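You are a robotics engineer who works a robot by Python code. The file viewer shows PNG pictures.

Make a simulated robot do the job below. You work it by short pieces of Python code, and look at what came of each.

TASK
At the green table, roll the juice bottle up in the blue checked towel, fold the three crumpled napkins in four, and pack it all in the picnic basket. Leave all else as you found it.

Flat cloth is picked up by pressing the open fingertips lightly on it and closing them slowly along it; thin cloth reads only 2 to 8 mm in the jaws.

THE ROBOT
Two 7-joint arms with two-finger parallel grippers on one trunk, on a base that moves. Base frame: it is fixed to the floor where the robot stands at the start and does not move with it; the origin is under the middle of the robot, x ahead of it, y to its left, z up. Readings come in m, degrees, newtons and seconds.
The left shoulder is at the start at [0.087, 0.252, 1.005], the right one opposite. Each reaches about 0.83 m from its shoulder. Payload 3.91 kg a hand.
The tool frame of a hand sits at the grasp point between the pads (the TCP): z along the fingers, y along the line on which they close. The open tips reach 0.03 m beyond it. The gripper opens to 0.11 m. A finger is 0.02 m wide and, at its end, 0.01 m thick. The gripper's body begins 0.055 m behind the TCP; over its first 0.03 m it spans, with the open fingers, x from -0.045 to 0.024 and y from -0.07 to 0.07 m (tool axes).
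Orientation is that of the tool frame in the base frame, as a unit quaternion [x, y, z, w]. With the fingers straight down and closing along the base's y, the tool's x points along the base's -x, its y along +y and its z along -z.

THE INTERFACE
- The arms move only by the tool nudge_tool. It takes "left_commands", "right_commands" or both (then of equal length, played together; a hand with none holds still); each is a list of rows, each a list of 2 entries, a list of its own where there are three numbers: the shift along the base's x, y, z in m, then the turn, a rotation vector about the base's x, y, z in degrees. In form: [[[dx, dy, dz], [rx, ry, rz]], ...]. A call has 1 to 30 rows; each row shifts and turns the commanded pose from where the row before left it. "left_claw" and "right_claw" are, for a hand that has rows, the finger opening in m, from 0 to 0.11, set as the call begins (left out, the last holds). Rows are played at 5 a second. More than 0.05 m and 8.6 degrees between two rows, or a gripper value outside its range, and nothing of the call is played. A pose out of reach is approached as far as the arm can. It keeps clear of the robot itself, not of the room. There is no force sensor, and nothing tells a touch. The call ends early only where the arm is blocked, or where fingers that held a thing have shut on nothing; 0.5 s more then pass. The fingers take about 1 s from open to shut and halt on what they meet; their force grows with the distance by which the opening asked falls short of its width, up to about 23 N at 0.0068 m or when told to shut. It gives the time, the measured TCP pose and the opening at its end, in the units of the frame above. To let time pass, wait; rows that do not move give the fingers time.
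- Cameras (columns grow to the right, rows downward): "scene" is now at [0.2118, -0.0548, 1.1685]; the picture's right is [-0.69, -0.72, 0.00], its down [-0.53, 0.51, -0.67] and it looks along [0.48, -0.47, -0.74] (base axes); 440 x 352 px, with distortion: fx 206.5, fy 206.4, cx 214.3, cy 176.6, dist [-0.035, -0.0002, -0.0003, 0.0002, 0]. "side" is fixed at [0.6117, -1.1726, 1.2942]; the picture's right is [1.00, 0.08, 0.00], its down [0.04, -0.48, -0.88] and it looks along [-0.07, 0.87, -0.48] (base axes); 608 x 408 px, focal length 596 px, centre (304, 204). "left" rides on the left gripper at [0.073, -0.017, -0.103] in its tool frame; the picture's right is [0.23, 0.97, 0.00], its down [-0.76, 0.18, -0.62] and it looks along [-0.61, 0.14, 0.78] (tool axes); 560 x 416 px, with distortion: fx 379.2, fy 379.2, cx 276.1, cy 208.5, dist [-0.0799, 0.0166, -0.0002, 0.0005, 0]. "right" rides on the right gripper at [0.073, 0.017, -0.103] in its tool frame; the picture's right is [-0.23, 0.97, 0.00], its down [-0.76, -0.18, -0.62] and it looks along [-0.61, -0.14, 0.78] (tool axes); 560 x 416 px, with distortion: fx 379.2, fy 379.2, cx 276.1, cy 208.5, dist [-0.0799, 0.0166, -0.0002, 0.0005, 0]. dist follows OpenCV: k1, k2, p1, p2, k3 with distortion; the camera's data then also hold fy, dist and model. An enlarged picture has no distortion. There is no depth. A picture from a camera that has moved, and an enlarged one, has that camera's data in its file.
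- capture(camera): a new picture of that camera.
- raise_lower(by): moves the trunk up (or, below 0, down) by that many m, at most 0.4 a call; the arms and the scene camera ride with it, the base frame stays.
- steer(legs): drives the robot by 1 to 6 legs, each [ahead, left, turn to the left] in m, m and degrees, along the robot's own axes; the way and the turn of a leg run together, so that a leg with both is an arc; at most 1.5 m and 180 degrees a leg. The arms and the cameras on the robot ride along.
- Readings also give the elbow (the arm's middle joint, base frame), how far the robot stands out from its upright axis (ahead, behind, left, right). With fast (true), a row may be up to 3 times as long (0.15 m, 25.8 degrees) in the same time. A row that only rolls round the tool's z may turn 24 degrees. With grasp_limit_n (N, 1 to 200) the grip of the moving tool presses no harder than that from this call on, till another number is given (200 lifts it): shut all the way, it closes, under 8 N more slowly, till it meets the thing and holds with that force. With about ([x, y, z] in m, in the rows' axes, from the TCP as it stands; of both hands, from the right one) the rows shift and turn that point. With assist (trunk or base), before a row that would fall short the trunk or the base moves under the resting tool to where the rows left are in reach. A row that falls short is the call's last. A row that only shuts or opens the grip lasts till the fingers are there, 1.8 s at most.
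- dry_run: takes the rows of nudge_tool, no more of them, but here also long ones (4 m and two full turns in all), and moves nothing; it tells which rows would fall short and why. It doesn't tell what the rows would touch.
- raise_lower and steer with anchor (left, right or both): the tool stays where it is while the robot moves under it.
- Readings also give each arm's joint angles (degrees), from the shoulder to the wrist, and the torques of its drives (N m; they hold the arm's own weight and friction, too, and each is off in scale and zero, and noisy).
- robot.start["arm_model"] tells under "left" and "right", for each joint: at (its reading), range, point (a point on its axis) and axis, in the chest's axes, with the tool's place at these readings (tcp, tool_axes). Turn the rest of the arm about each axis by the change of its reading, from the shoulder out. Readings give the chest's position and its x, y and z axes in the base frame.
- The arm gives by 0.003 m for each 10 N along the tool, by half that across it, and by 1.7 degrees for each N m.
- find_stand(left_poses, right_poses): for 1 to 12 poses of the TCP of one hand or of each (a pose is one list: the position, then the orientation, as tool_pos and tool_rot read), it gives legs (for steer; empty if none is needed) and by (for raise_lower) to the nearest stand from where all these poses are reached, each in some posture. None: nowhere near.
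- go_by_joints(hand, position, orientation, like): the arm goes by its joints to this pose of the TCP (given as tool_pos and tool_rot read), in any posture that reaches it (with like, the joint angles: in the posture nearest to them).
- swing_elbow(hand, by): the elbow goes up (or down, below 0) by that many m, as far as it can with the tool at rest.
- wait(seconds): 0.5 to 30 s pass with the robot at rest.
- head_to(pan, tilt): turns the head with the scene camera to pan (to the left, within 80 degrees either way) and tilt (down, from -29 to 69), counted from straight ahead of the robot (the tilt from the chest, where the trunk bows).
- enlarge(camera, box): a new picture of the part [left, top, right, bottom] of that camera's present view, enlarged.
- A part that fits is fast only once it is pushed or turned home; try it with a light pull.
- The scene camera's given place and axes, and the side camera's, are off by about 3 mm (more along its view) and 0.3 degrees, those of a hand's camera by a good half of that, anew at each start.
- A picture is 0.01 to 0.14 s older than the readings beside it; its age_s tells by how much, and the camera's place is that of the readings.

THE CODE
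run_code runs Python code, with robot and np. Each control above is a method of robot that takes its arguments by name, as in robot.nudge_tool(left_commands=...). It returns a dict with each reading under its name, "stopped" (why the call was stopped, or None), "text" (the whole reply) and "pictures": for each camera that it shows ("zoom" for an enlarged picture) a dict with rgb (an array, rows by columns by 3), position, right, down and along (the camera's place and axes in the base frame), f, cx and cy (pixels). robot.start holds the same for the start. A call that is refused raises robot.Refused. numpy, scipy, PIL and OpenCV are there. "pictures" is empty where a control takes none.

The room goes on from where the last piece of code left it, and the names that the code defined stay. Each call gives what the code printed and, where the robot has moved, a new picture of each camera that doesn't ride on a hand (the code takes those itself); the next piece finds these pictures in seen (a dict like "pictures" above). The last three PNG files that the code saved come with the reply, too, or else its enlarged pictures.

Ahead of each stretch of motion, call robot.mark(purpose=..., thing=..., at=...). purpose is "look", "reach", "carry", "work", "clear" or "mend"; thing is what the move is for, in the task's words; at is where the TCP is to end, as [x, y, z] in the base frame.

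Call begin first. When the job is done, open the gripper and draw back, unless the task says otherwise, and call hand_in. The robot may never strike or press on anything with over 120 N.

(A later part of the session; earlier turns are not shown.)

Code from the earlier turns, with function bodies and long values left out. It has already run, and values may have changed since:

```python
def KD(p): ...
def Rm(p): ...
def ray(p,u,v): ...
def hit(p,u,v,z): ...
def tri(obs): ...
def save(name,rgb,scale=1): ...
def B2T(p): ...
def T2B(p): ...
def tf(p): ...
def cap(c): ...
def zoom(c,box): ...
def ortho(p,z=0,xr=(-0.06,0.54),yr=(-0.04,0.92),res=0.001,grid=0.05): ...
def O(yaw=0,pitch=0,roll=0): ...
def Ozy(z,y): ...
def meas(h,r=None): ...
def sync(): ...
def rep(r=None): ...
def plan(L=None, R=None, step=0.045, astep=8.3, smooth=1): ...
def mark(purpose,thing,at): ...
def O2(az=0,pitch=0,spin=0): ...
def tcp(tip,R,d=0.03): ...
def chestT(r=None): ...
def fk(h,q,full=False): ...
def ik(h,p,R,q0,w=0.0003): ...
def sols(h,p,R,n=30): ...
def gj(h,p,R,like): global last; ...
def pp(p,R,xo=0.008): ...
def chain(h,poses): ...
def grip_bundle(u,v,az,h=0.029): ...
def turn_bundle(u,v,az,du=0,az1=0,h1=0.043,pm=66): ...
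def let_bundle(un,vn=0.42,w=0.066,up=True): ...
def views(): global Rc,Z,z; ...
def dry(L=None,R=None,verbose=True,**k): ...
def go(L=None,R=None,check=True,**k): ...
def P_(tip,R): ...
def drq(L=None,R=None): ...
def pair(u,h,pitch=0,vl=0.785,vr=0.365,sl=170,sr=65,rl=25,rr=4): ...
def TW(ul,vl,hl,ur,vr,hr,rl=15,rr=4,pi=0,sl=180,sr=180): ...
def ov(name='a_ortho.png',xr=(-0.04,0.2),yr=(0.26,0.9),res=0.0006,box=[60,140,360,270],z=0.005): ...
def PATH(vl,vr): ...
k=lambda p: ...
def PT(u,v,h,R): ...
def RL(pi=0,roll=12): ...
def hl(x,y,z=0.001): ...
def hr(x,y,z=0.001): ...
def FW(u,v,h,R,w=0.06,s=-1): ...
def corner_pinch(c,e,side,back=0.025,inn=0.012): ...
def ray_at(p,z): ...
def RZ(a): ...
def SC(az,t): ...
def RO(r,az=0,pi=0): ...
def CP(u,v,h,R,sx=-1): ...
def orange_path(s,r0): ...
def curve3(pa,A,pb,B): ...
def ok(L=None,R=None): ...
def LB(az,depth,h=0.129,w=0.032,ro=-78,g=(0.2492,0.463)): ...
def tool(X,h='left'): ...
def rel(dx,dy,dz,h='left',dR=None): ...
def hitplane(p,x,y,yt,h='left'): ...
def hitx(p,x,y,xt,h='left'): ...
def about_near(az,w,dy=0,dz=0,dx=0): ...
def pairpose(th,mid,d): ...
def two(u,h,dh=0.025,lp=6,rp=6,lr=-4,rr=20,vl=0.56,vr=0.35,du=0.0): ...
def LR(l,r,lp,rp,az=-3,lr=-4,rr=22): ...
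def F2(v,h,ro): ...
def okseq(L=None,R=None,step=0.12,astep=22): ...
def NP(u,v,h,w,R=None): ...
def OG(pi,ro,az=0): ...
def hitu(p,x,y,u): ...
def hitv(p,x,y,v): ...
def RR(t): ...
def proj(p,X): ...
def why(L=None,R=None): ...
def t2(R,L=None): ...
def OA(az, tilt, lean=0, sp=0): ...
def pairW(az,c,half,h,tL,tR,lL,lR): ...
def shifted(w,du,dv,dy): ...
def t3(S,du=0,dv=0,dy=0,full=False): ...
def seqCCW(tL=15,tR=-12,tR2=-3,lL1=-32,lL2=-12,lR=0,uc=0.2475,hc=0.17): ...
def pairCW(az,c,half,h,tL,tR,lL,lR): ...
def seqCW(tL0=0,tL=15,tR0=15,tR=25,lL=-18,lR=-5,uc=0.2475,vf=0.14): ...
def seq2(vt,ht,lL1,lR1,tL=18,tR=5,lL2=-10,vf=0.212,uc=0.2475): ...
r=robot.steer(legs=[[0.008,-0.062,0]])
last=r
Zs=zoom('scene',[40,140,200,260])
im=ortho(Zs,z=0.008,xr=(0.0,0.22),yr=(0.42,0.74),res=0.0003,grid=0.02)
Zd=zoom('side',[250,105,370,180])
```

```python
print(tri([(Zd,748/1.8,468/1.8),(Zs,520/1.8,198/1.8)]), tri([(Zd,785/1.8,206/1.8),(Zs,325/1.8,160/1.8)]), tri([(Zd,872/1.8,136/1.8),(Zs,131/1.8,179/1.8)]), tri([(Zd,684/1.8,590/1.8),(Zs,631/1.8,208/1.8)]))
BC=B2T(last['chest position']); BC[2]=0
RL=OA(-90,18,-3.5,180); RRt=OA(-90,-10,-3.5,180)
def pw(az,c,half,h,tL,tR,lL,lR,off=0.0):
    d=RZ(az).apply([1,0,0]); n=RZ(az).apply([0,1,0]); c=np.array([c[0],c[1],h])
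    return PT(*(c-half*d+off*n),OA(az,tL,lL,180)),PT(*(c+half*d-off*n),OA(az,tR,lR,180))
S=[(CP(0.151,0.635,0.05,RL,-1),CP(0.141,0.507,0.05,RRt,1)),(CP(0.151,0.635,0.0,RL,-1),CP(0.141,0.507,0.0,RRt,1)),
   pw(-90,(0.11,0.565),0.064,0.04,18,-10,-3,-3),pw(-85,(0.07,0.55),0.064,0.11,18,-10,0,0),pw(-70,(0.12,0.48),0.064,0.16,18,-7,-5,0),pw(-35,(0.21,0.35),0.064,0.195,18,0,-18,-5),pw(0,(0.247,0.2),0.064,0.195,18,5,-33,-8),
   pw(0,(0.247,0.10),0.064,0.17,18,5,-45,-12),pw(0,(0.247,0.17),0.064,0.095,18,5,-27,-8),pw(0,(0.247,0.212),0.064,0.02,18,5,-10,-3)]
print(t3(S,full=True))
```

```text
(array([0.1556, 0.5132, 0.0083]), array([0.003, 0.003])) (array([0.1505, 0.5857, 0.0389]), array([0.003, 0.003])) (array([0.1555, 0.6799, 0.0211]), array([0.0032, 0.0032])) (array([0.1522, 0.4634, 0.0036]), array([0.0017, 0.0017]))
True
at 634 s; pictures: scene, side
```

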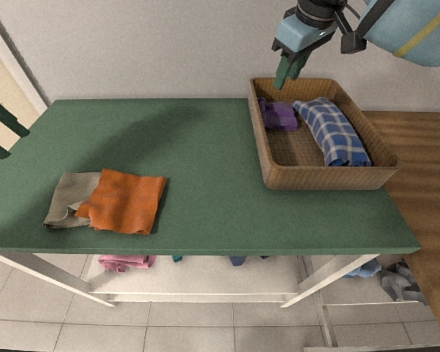

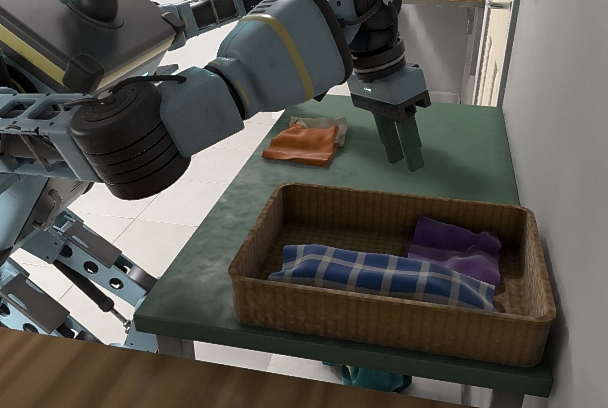

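```python
mark('reach','orange and beige napkins',CP(0.141,0.507,0.0,RRt,1)[0])
Lw=[PT(0.155,0.69,0.095,OA(-90,19,-1,180)),CP(0.151,0.637,0.052,RL,-1)]
Rw=[PT(0.21,0.37,0.125,O(72,6,8)),CP(0.141,0.505,0.052,RRt,1)]
go(Lw,Rw,lc=0.053,rc=0.053)
pl=cap('left'); pr=cap('right')
save('a.png',np.hstack([pl['rgb'],pr['rgb']]),1.3)
a=ortho(pl,z=0.004,xr=(0.06,0.22),yr=(0.54,0.72),res=0.0003,grid=0.02); b=ortho(pr,z=0.004,xr=(0.06,0.22),yr=(0.42,0.60),res=0.0003,grid=0.02)
save('b.png',np.hstack([a,b]),1)
Zd=zoom('side',[250,85,380,180]); save('c.png',Zd['rgb'],1.6)
```

```text
9 rows
t 636.2 stopped: None
left p [0.1532 0.636  0.0837] err [ 0.3 -0.8  0.1] aerr 0.2 w 0.0527 z [-0.06 -0.31 -0.95] y [-1.    0.    0.06]
   q [133.2, 58.5, -86.2, 101.0, -68.6, 89.2, -45.4] tq [15.37, 0.21, 8.52, 0.23, 0.12, -0.4, 0.07] elb [-0.08  0.88  0.21]
right p [0.1425 0.5092 0.0833] err [-0.4 -0.4  0.1] aerr 0.4 w 0.0531 z [-0.06  0.17 -0.98] y [-1.   -0.    0.06]
   q [126.1, -10.5, -73.7, 65.3, 89.3, -96.2, -13.7] tq [17.2, 0.38, 7.69, 0.41, 0.07, 0.2, 0.11] elb [0.05 0.2  0.19]
at 636 s; pictures: scene, side, a.png, b.png, c.png
```

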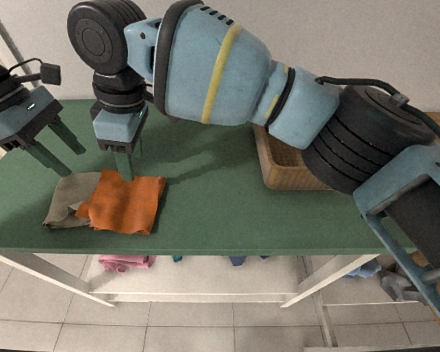

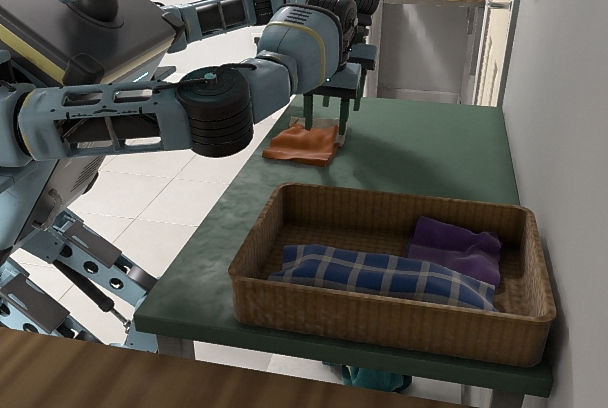

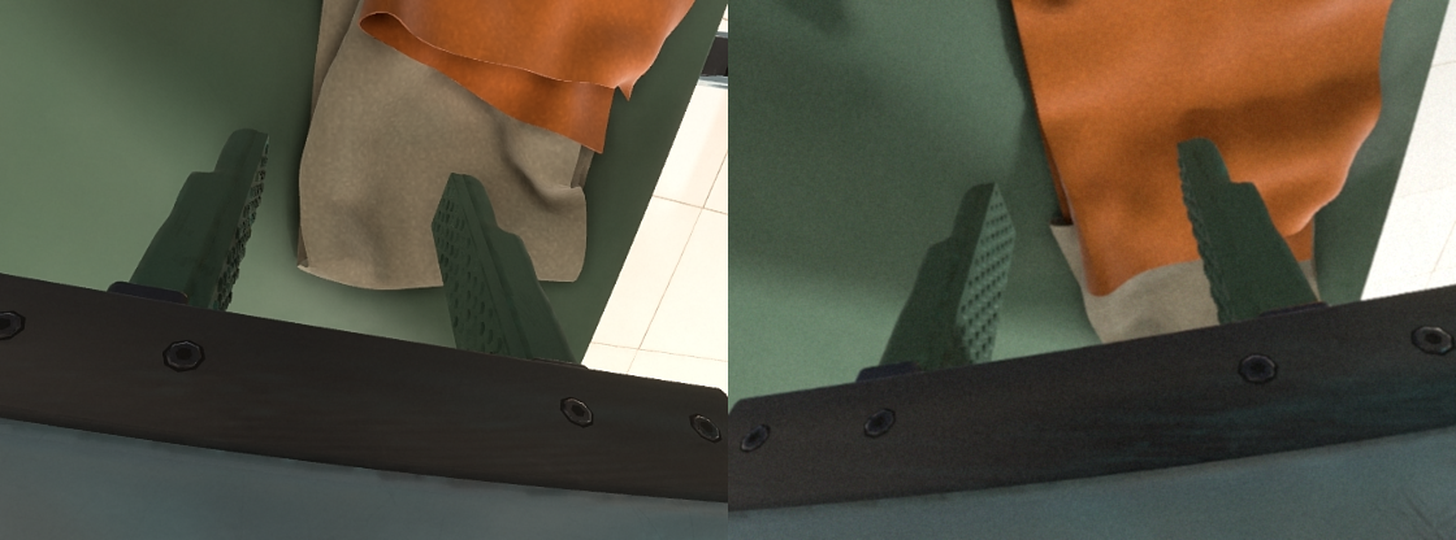

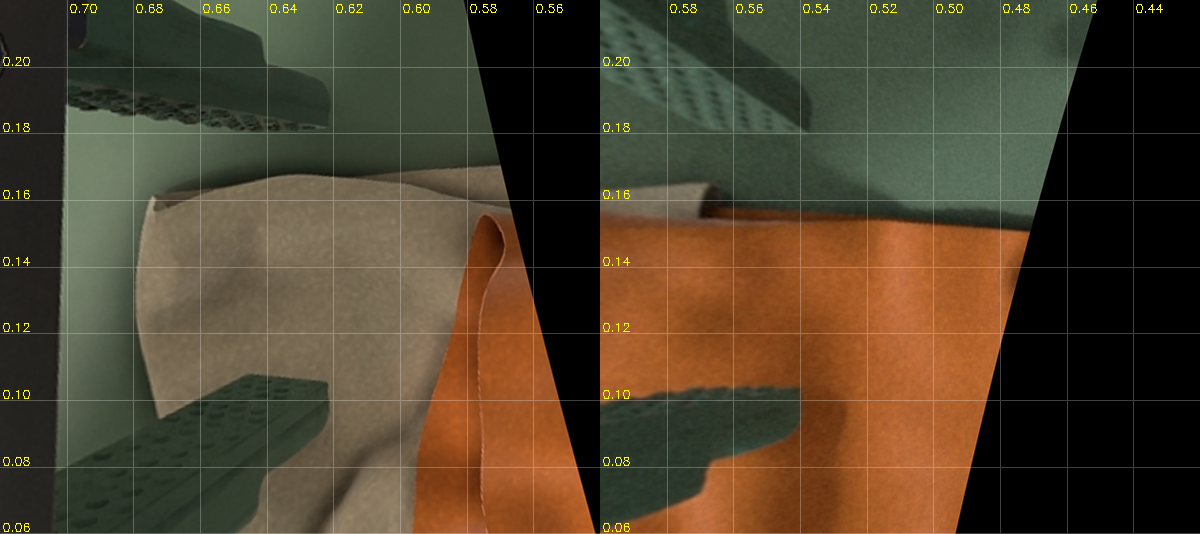

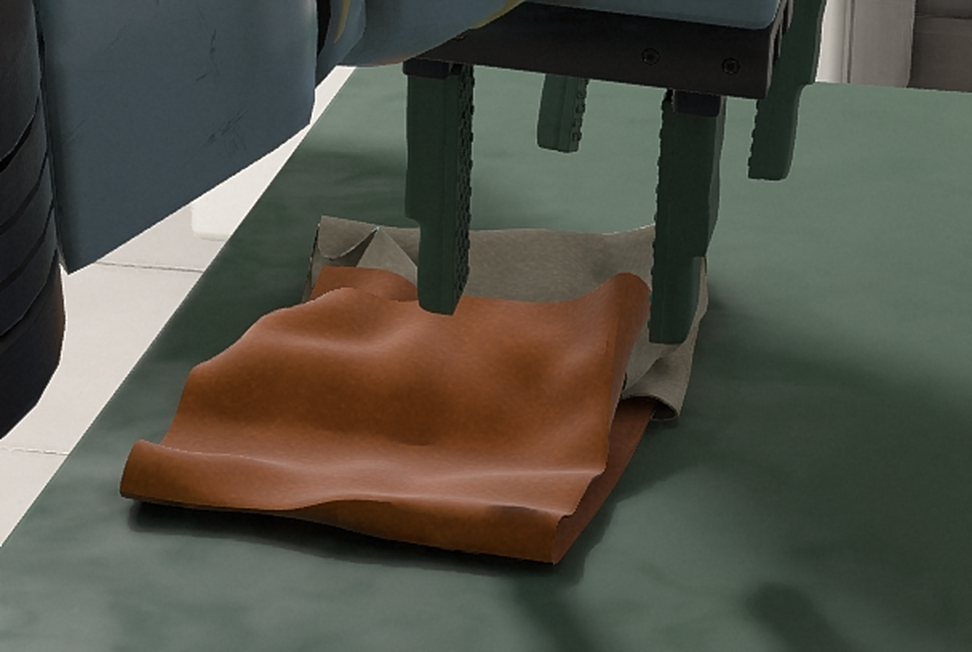

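```python
go([CP(0.1475,0.633,0.02,RL,-1),CP(0.1475,0.633,-0.0005,RL,-1)],[CP(0.137,0.506,0.02,RRt,1),CP(0.137,0.506,0.001,RRt,1)],step=[0.02,0.008])
pl=cap('left'); pr=cap('right')
save('a.png',np.hstack([pl['rgb'],pr['rgb']]),1.3)
Zd=zoom('side',[250,85,380,180]); save('c.png',Zd['rgb'],1.6)
```

```text
5 rows
t 637.4 stopped: None
left p [0.1494 0.6328 0.0337] err [0.  0.1 2.6] aerr 0.5 w 0.0524 z [-0.05 -0.31 -0.95] y [-1.    0.    0.05]
   q [129.7, 59.8, -89.9, 103.8, -71.8, 82.6, -46.1] tq [12.61, 0.6, 6.95, 1.62, -0.04, -0.4, 0.22] elb [-0.08  0.88  0.2 ]
right p [0.1384 0.5109 0.034 ] err [-0.5  0.2  1.8] aerr 0.5 w 0.0531 z [-0.05  0.17 -0.98] y [-1.   -0.    0.05]
   q [122.1, -9.2, -77.8, 68.5, 87.3, -91.5, -12.6] tq [16.0, -0.33, 6.61, 0.61, 0.33, 0.05, 0.05] elb [0.05 0.19 0.17]
at 637 s; pictures: scene, side, a.png, c.png
```

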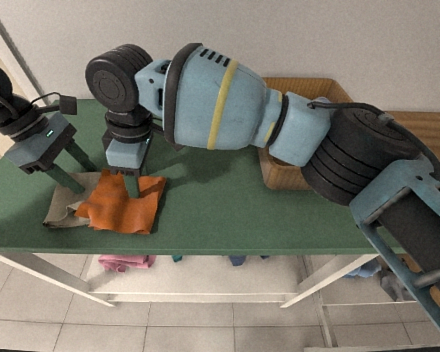

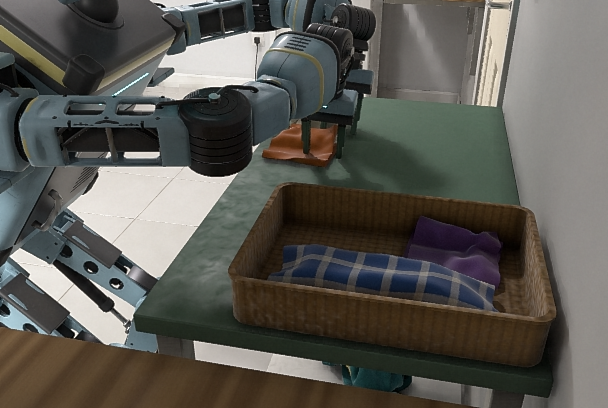

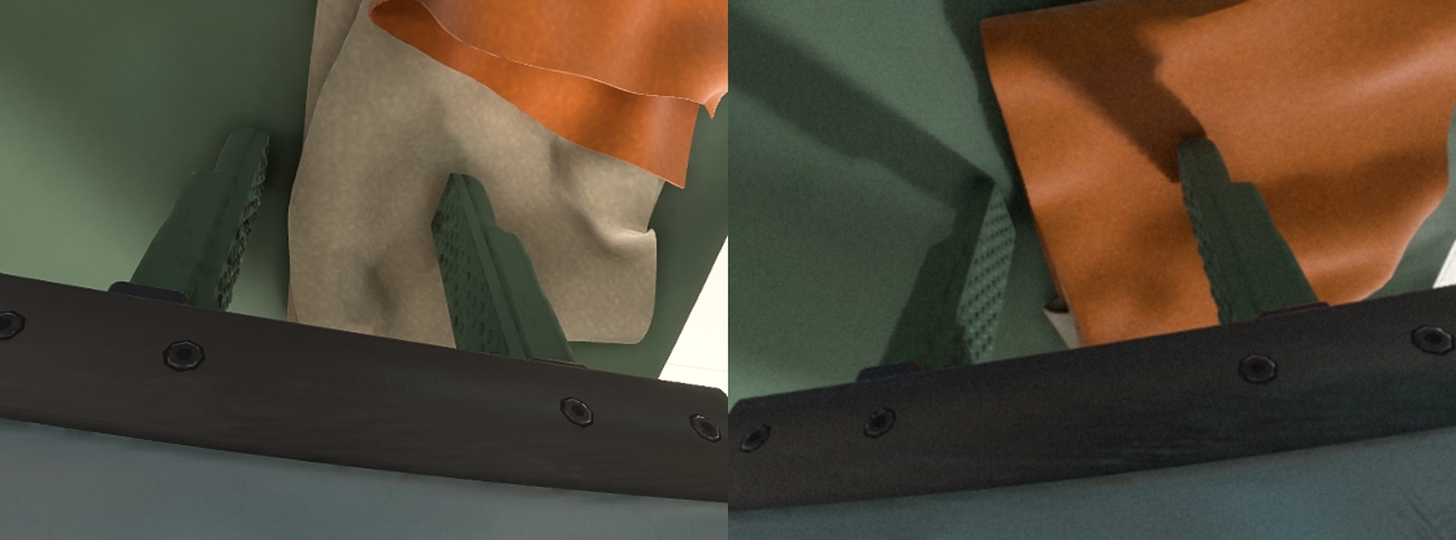

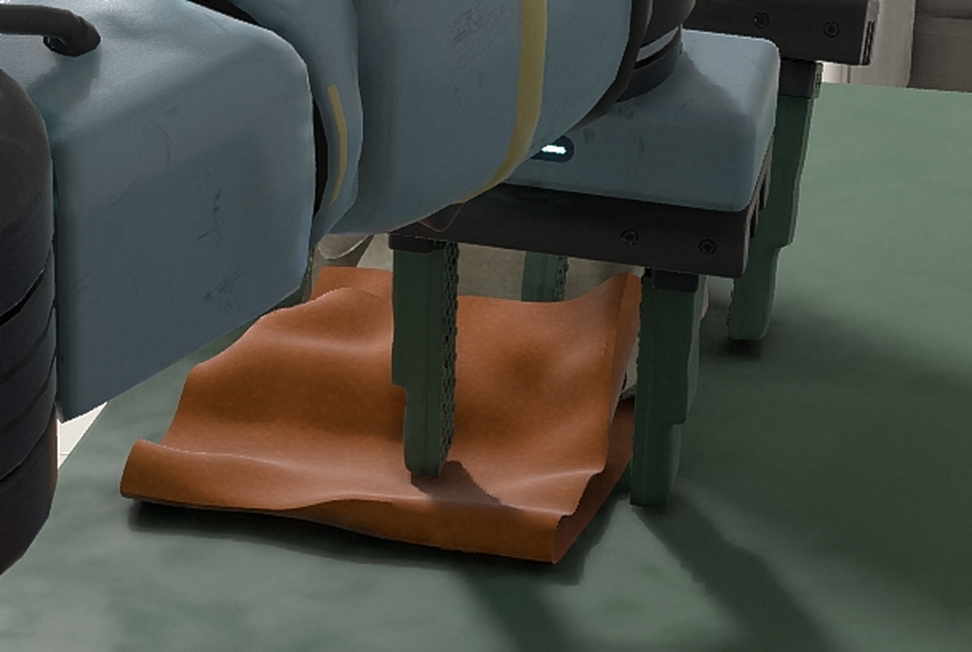

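```python
Zd=zoom('side',[295,115,365,170]); save('a.png',Zd['rgb'],2)
Za=zoom('left',[140,60,420,220]); save('b.png',Za['rgb'],1.8)
Zb_=zoom('right',[140,60,420,220]); save('c.png',Zb_['rgb'],1.8)
```

```text
at 637 s; pictures: a.png, b.png, c.png
```

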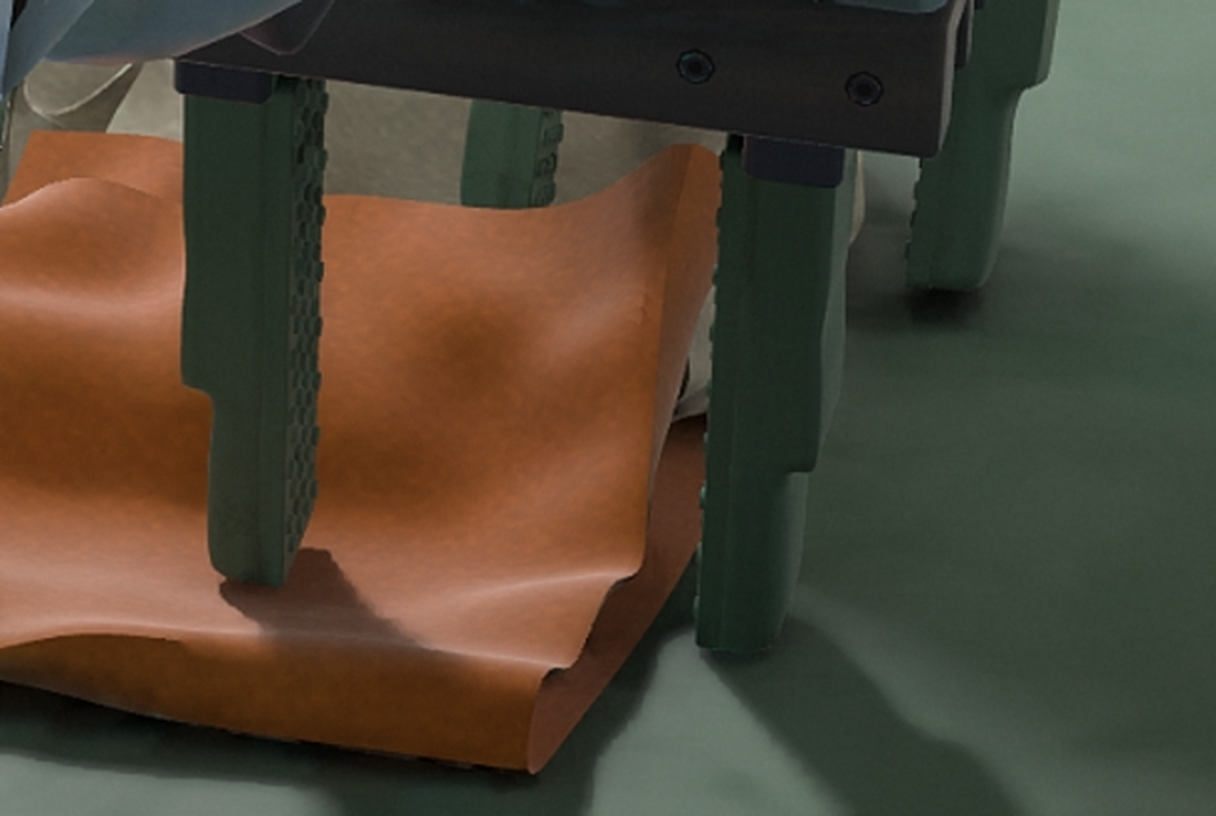

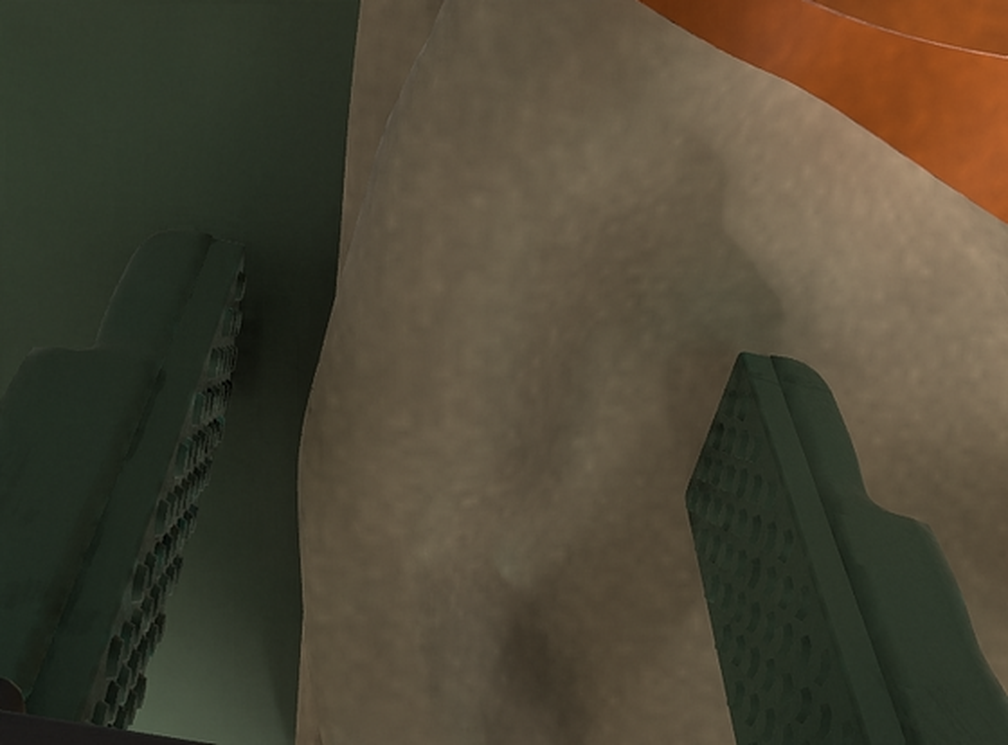

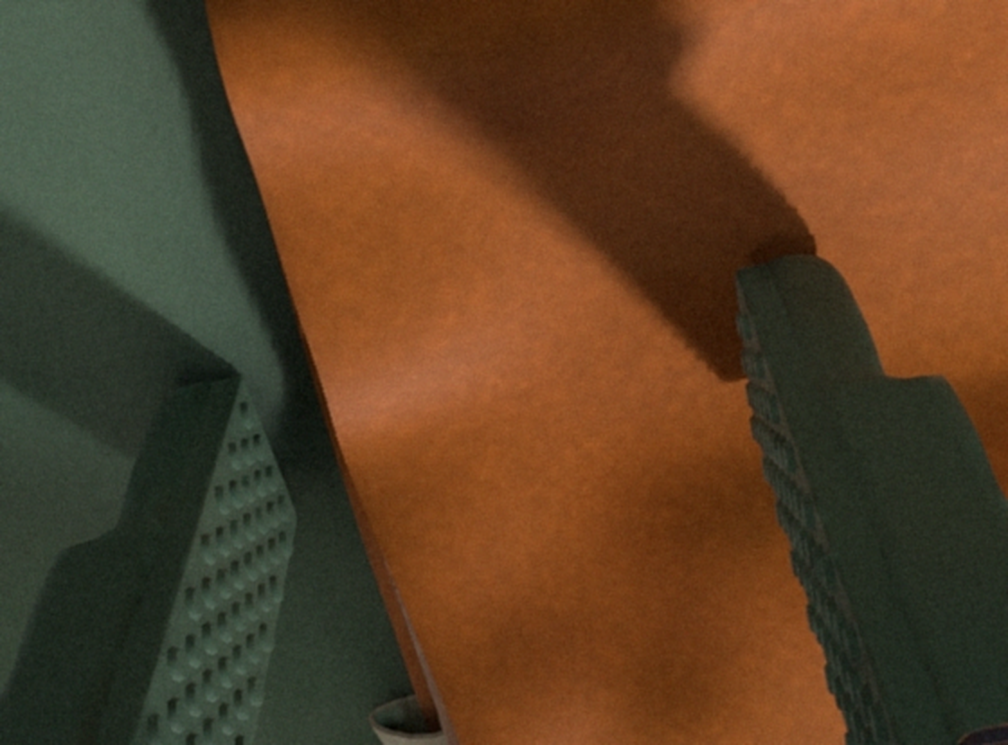

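```python
RL1=OA(-90,18,-3.5,180); RR1=OA(-90,-10,-3.3,180); RL2=OA(-90,18,-6.5,180); RR2=OA(-90,-10,-6,180)
go([CP(0.1365,0.633,-0.0005,RL1,-1),CP(0.124,0.633,-0.0005,RL2,-1)],[CP(0.126,0.506,0.0006,RR1,1),CP(0.1135,0.506,0.0006,RR2,1)],lc=0.0,rc=0.0,step=0.00145,grasp_limit_n=7.5)
pl=cap('left'); pr=cap('right')
save('a.png',np.hstack([pl['rgb'],pr['rgb']]),1.3)
Zd=zoom('side',[250,95,380,180]); save('c.png',Zd['rgb'],1.6)
```

```text
16 rows
t 641.2 stopped: None
left p [0.1279 0.6334 0.0332] err [0.3 0.6 2.3] aerr 0.5 w 0.0126 z [-0.1  -0.31 -0.94] y [-0.99 -0.    0.11]
   q [129.4, 61.5, -89.5, 106.8, -70.2, 84.3, -43.9] tq [11.73, -0.46, 6.57, 0.86, -0.06, -0.04, 0.05] elb [-0.09  0.89  0.19]
right p [0.1155 0.5104 0.0341] err [-1.2 -0.2  2.4] aerr 0.4 w 0.0092 z [-0.1   0.17 -0.98] y [-0.99 -0.01  0.11]
   q [121.0, -8.7, -76.9, 72.0, 88.9, -93.0, -9.5] tq [16.17, -0.51, 6.8, 0.51, 0.14, 0.11, 0.1] elb [0.05 0.19 0.16]
at 641 s; pictures: scene, side, a.png, c.png
```

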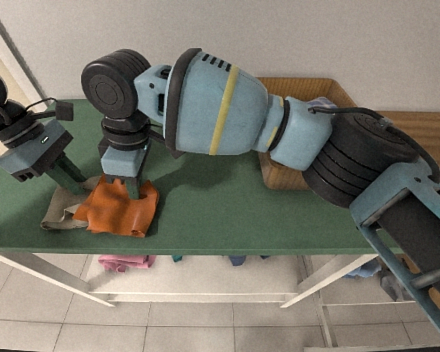

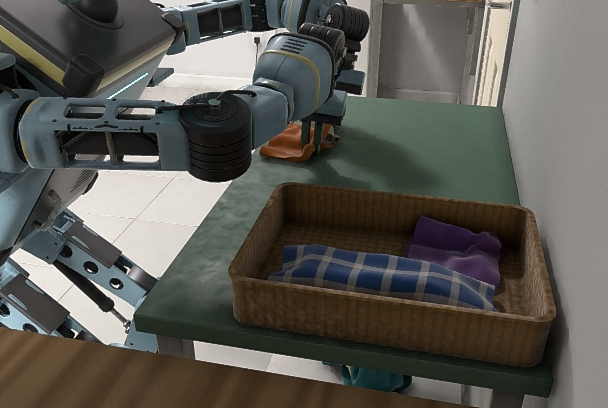

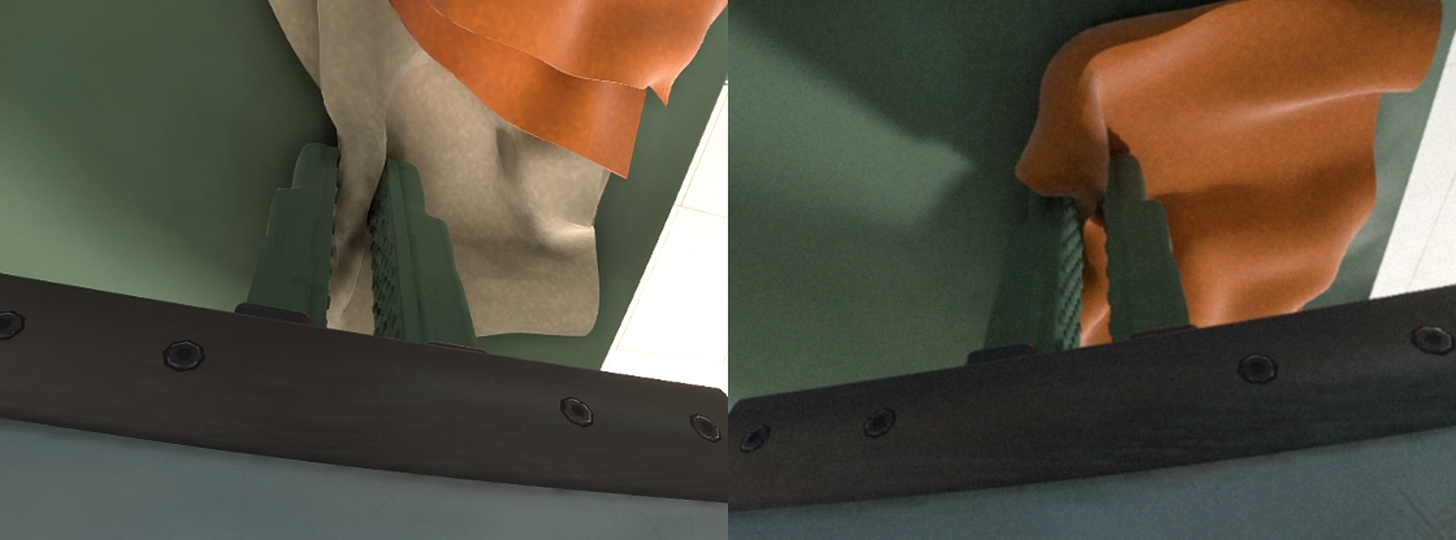

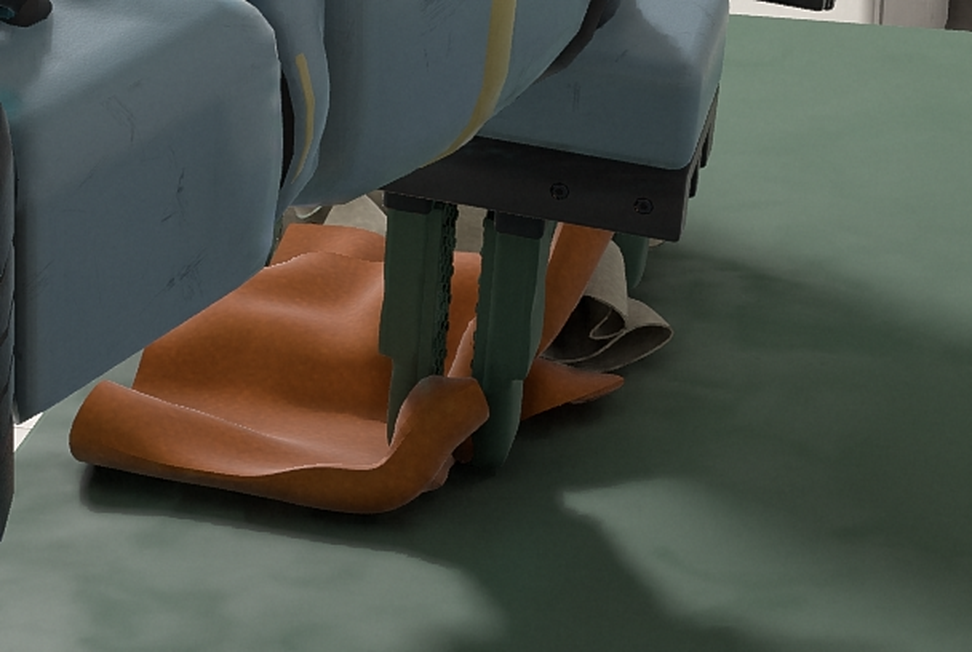

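```python
go([None,None],[None,None],lc=0.0,rc=0.0,grasp_limit_n=30,quiet=True); print(last['left_grip_width'],last['right_grip_width'])
mark('carry','orange and beige napkins',PT(0.311,0.212,0.02,OA(0,5,-3,180))[0])
RL3=OA(-90,18,-5,180); RR3=OA(-90,-10,-5,180)
go([CP(0.119,0.633,0.032,RL3,-1)],[CP(0.1085,0.506,0.033,RR3,1)],step=0.011)
pl=cap('left'); pr=cap('right')
save('a.png',np.hstack([pl['rgb'],pr['rgb']]),1.3)
Zd=zoom('side',[250,85,380,180]); save('c.png',Zd['rgb'],1.6)
Zs=zoom('scene',[20,130,180,250]); save('b.png',Zs['rgb'],1.8)
```

```text
0.008 0.0032
4 rows
t 643.4 stopped: None
left p [0.1225 0.6329 0.0638] err [0.7 0.2 0.3] aerr 0.1 w 0.0032 z [-0.08 -0.31 -0.95] y [-1.    0.    0.09]
   q [131.8, 62.1, -87.0, 108.1, -68.6, 87.2, -42.3] tq [13.49, -0.19, 8.4, 0.11, 0.07, -0.37, 0.17] elb [-0.09  0.89  0.2 ]
right p [0.1105 0.5108 0.0654] err [-0.7  0.2  1.2] aerr 0.2 w 0.003 z [-0.08  0.17 -0.98] y [-1.   -0.    0.08]
   q [123.7, -8.8, -74.6, 73.4, 89.7, -95.3, -7.2] tq [17.6, -0.74, 7.86, -0.33, 0.14, 0.07, 0.04] elb [0.05 0.19 0.18]
at 643 s; pictures: scene, side, a.png, c.png, b.png
```

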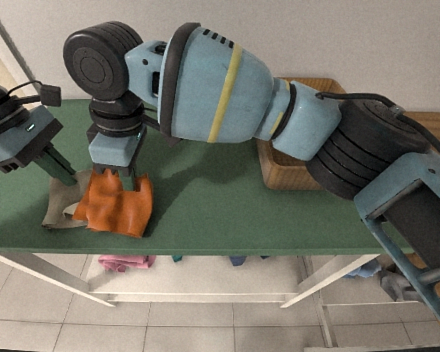

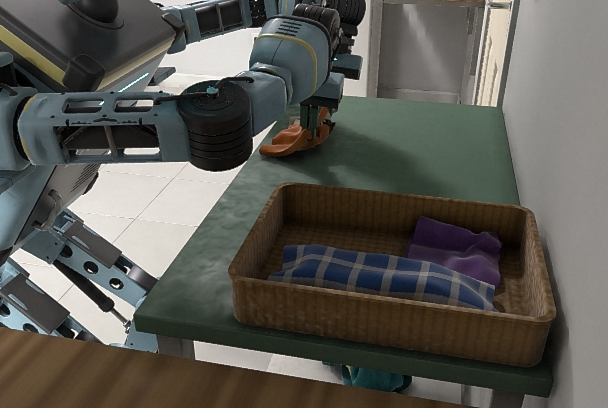

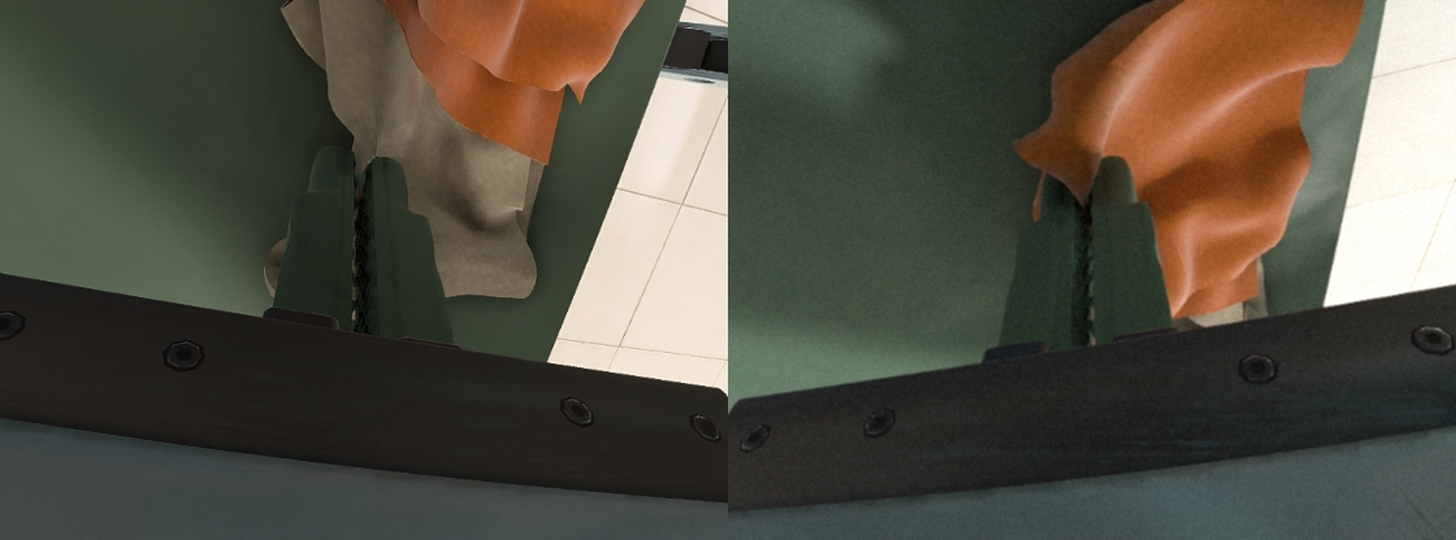

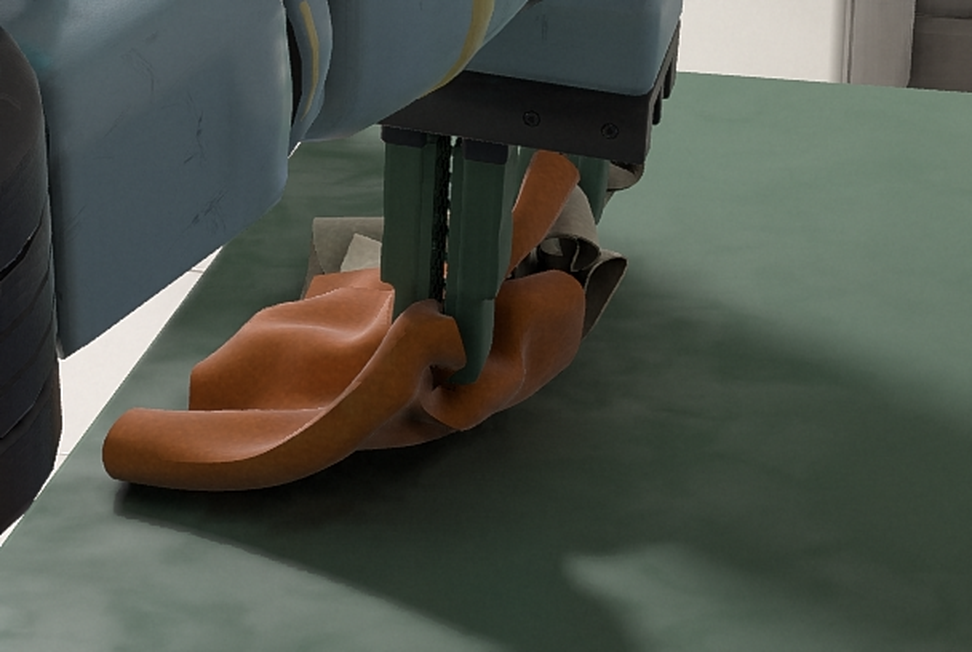

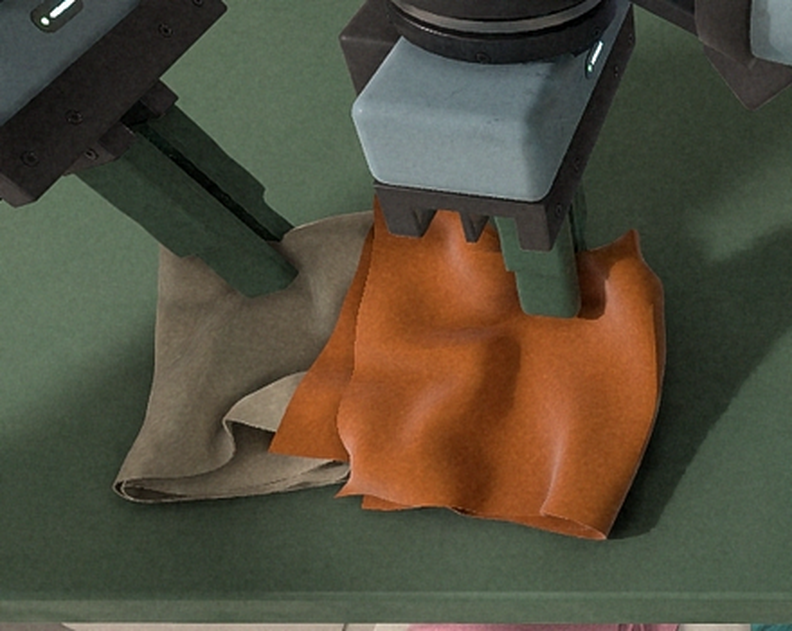

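```python
RL4=OA(-90,18,-2,180); RR4=OA(-90,-10,-2,180)
go([CP(0.098,0.630,0.072,RL4,-1)],[CP(0.088,0.503,0.073,RR4,1)],step=0.015)
pl=cap('left'); pr=cap('right')
save('a.png',np.hstack([pl['rgb'],pr['rgb']]),1.3)
Zd=zoom('side',[240,75,380,180]); save('c.png',Zd['rgb'],1.6)
Zs=zoom('scene',[10,120,180,250]); save('b.png',Zs['rgb'],1.8)
```

```text
4 rows
t 644.8 stopped: None
left p [0.0994 0.6298 0.1035] err [ 0.3  0.1 -0.1] aerr 0.2 w 0.0032 z [-0.04 -0.31 -0.95] y [-1.    0.    0.04]
   q [135.4, 64.7, -84.1, 113.7, -66.9, 89.1, -38.2] tq [13.64, -1.41, 8.1, -0.03, 0.04, -0.47, 0.13] elb [-0.11  0.9   0.22]
right p [0.0882 0.5081 0.1053] err [-0.9  0.5  1. ] aerr 0.1 w 0.003 z [-0.03  0.18 -0.98] y [-1.   -0.    0.03]
   q [127.5, -7.9, -72.9, 79.4, 91.2, -96.8, -1.8] tq [16.37, 0.74, 8.02, -0.74, 0.08, 0.1, 0.02] elb [0.05 0.18 0.2 ]
at 645 s; pictures: scene, side, a.png, c.png, b.png
```

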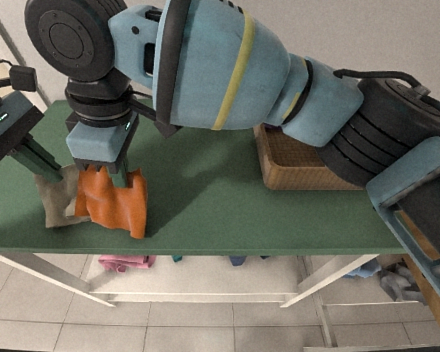

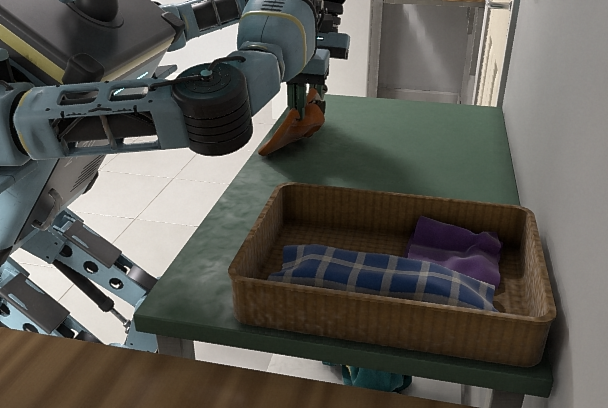

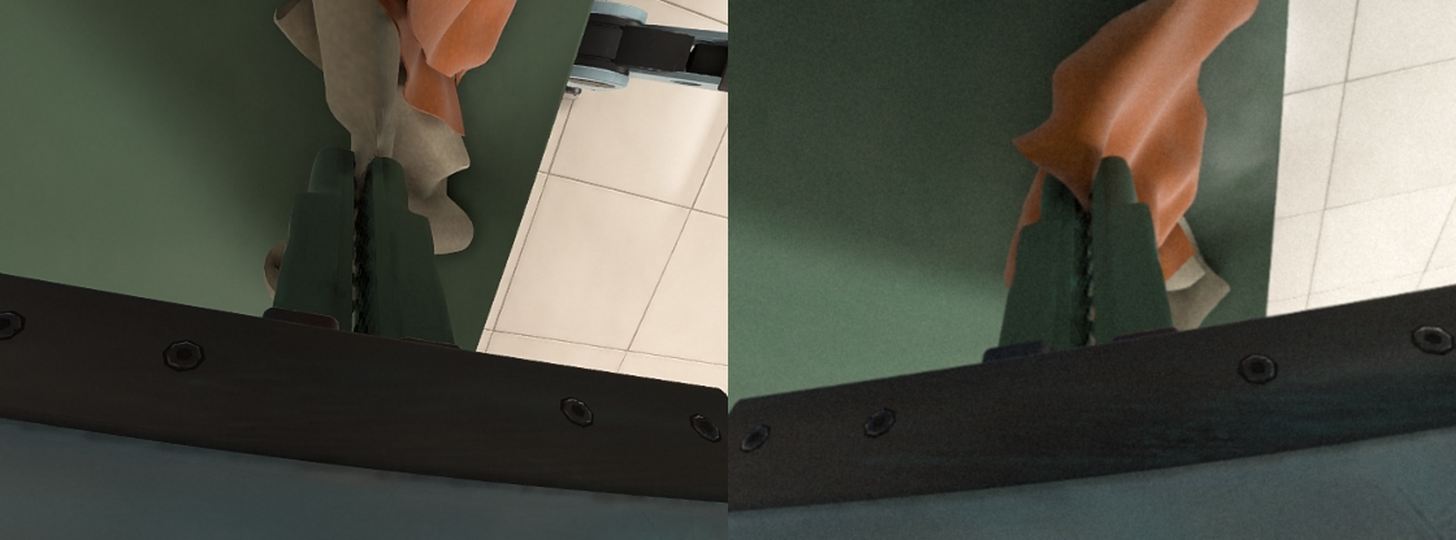

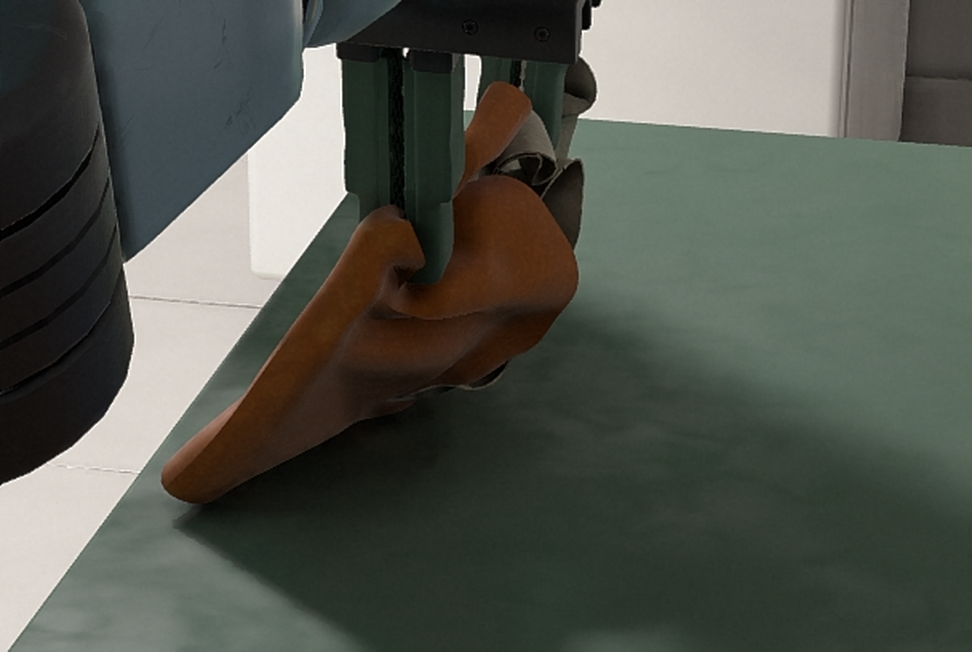

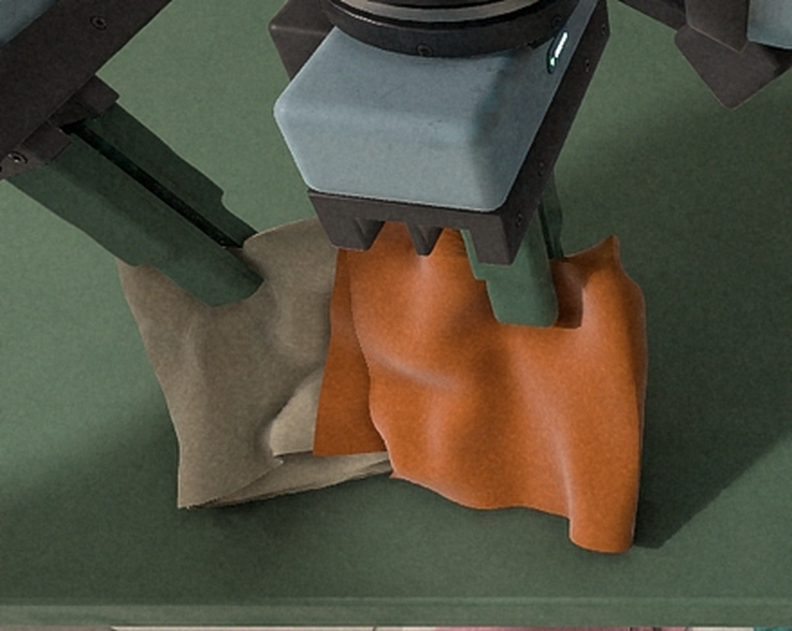

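```python
RL5=OA(-90,18,0,180); RR5=OA(-90,-10,0,180)
go([CP(0.09,0.624,0.105,RL5,-1),CP(0.102,0.606,0.135,RL5,-1)],[CP(0.08,0.497,0.106,RR5,1),CP(0.092,0.479,0.136,RR5,1)],step=0.017)
pl=cap('left'); pr=cap('right')
save('a.png',np.hstack([pl['rgb'],pr['rgb']]),1.3)
Zd=zoom('side',[240,45,400,180]); save('c.png',Zd['rgb'],1.6)
Zs=zoom('scene',[10,90,190,240]); save('b.png',Zs['rgb'],1.8)
```

```text
6 rows
t 646.6 stopped: None
left p [0.1021 0.6057 0.1668] err [ 0.1 -0.1  0.2] aerr 0.2 w 0.0032 z [-0.   -0.31 -0.95] y [-1. -0.  0.]
   q [142.5, 59.4, -81.6, 110.5, -62.7, 93.2, -33.6] tq [13.39, -2.3, 7.91, -1.23, -0.23, -0.5, 0.13] elb [-0.09  0.88  0.24]
right p [0.0909 0.4831 0.1681] err [-1.1 -0.6  0.8] aerr 0.2 w 0.003 z [-0.    0.17 -0.98] y [-1. -0.  0.]
   q [133.0, -5.6, -67.7, 79.9, 94.5, -102.3, -2.0] tq [17.29, 1.68, 8.2, -1.16, 0.08, 0.0, 0.03] elb [0.05 0.17 0.24]
at 647 s; pictures: scene, side, a.png, c.png, b.png
```

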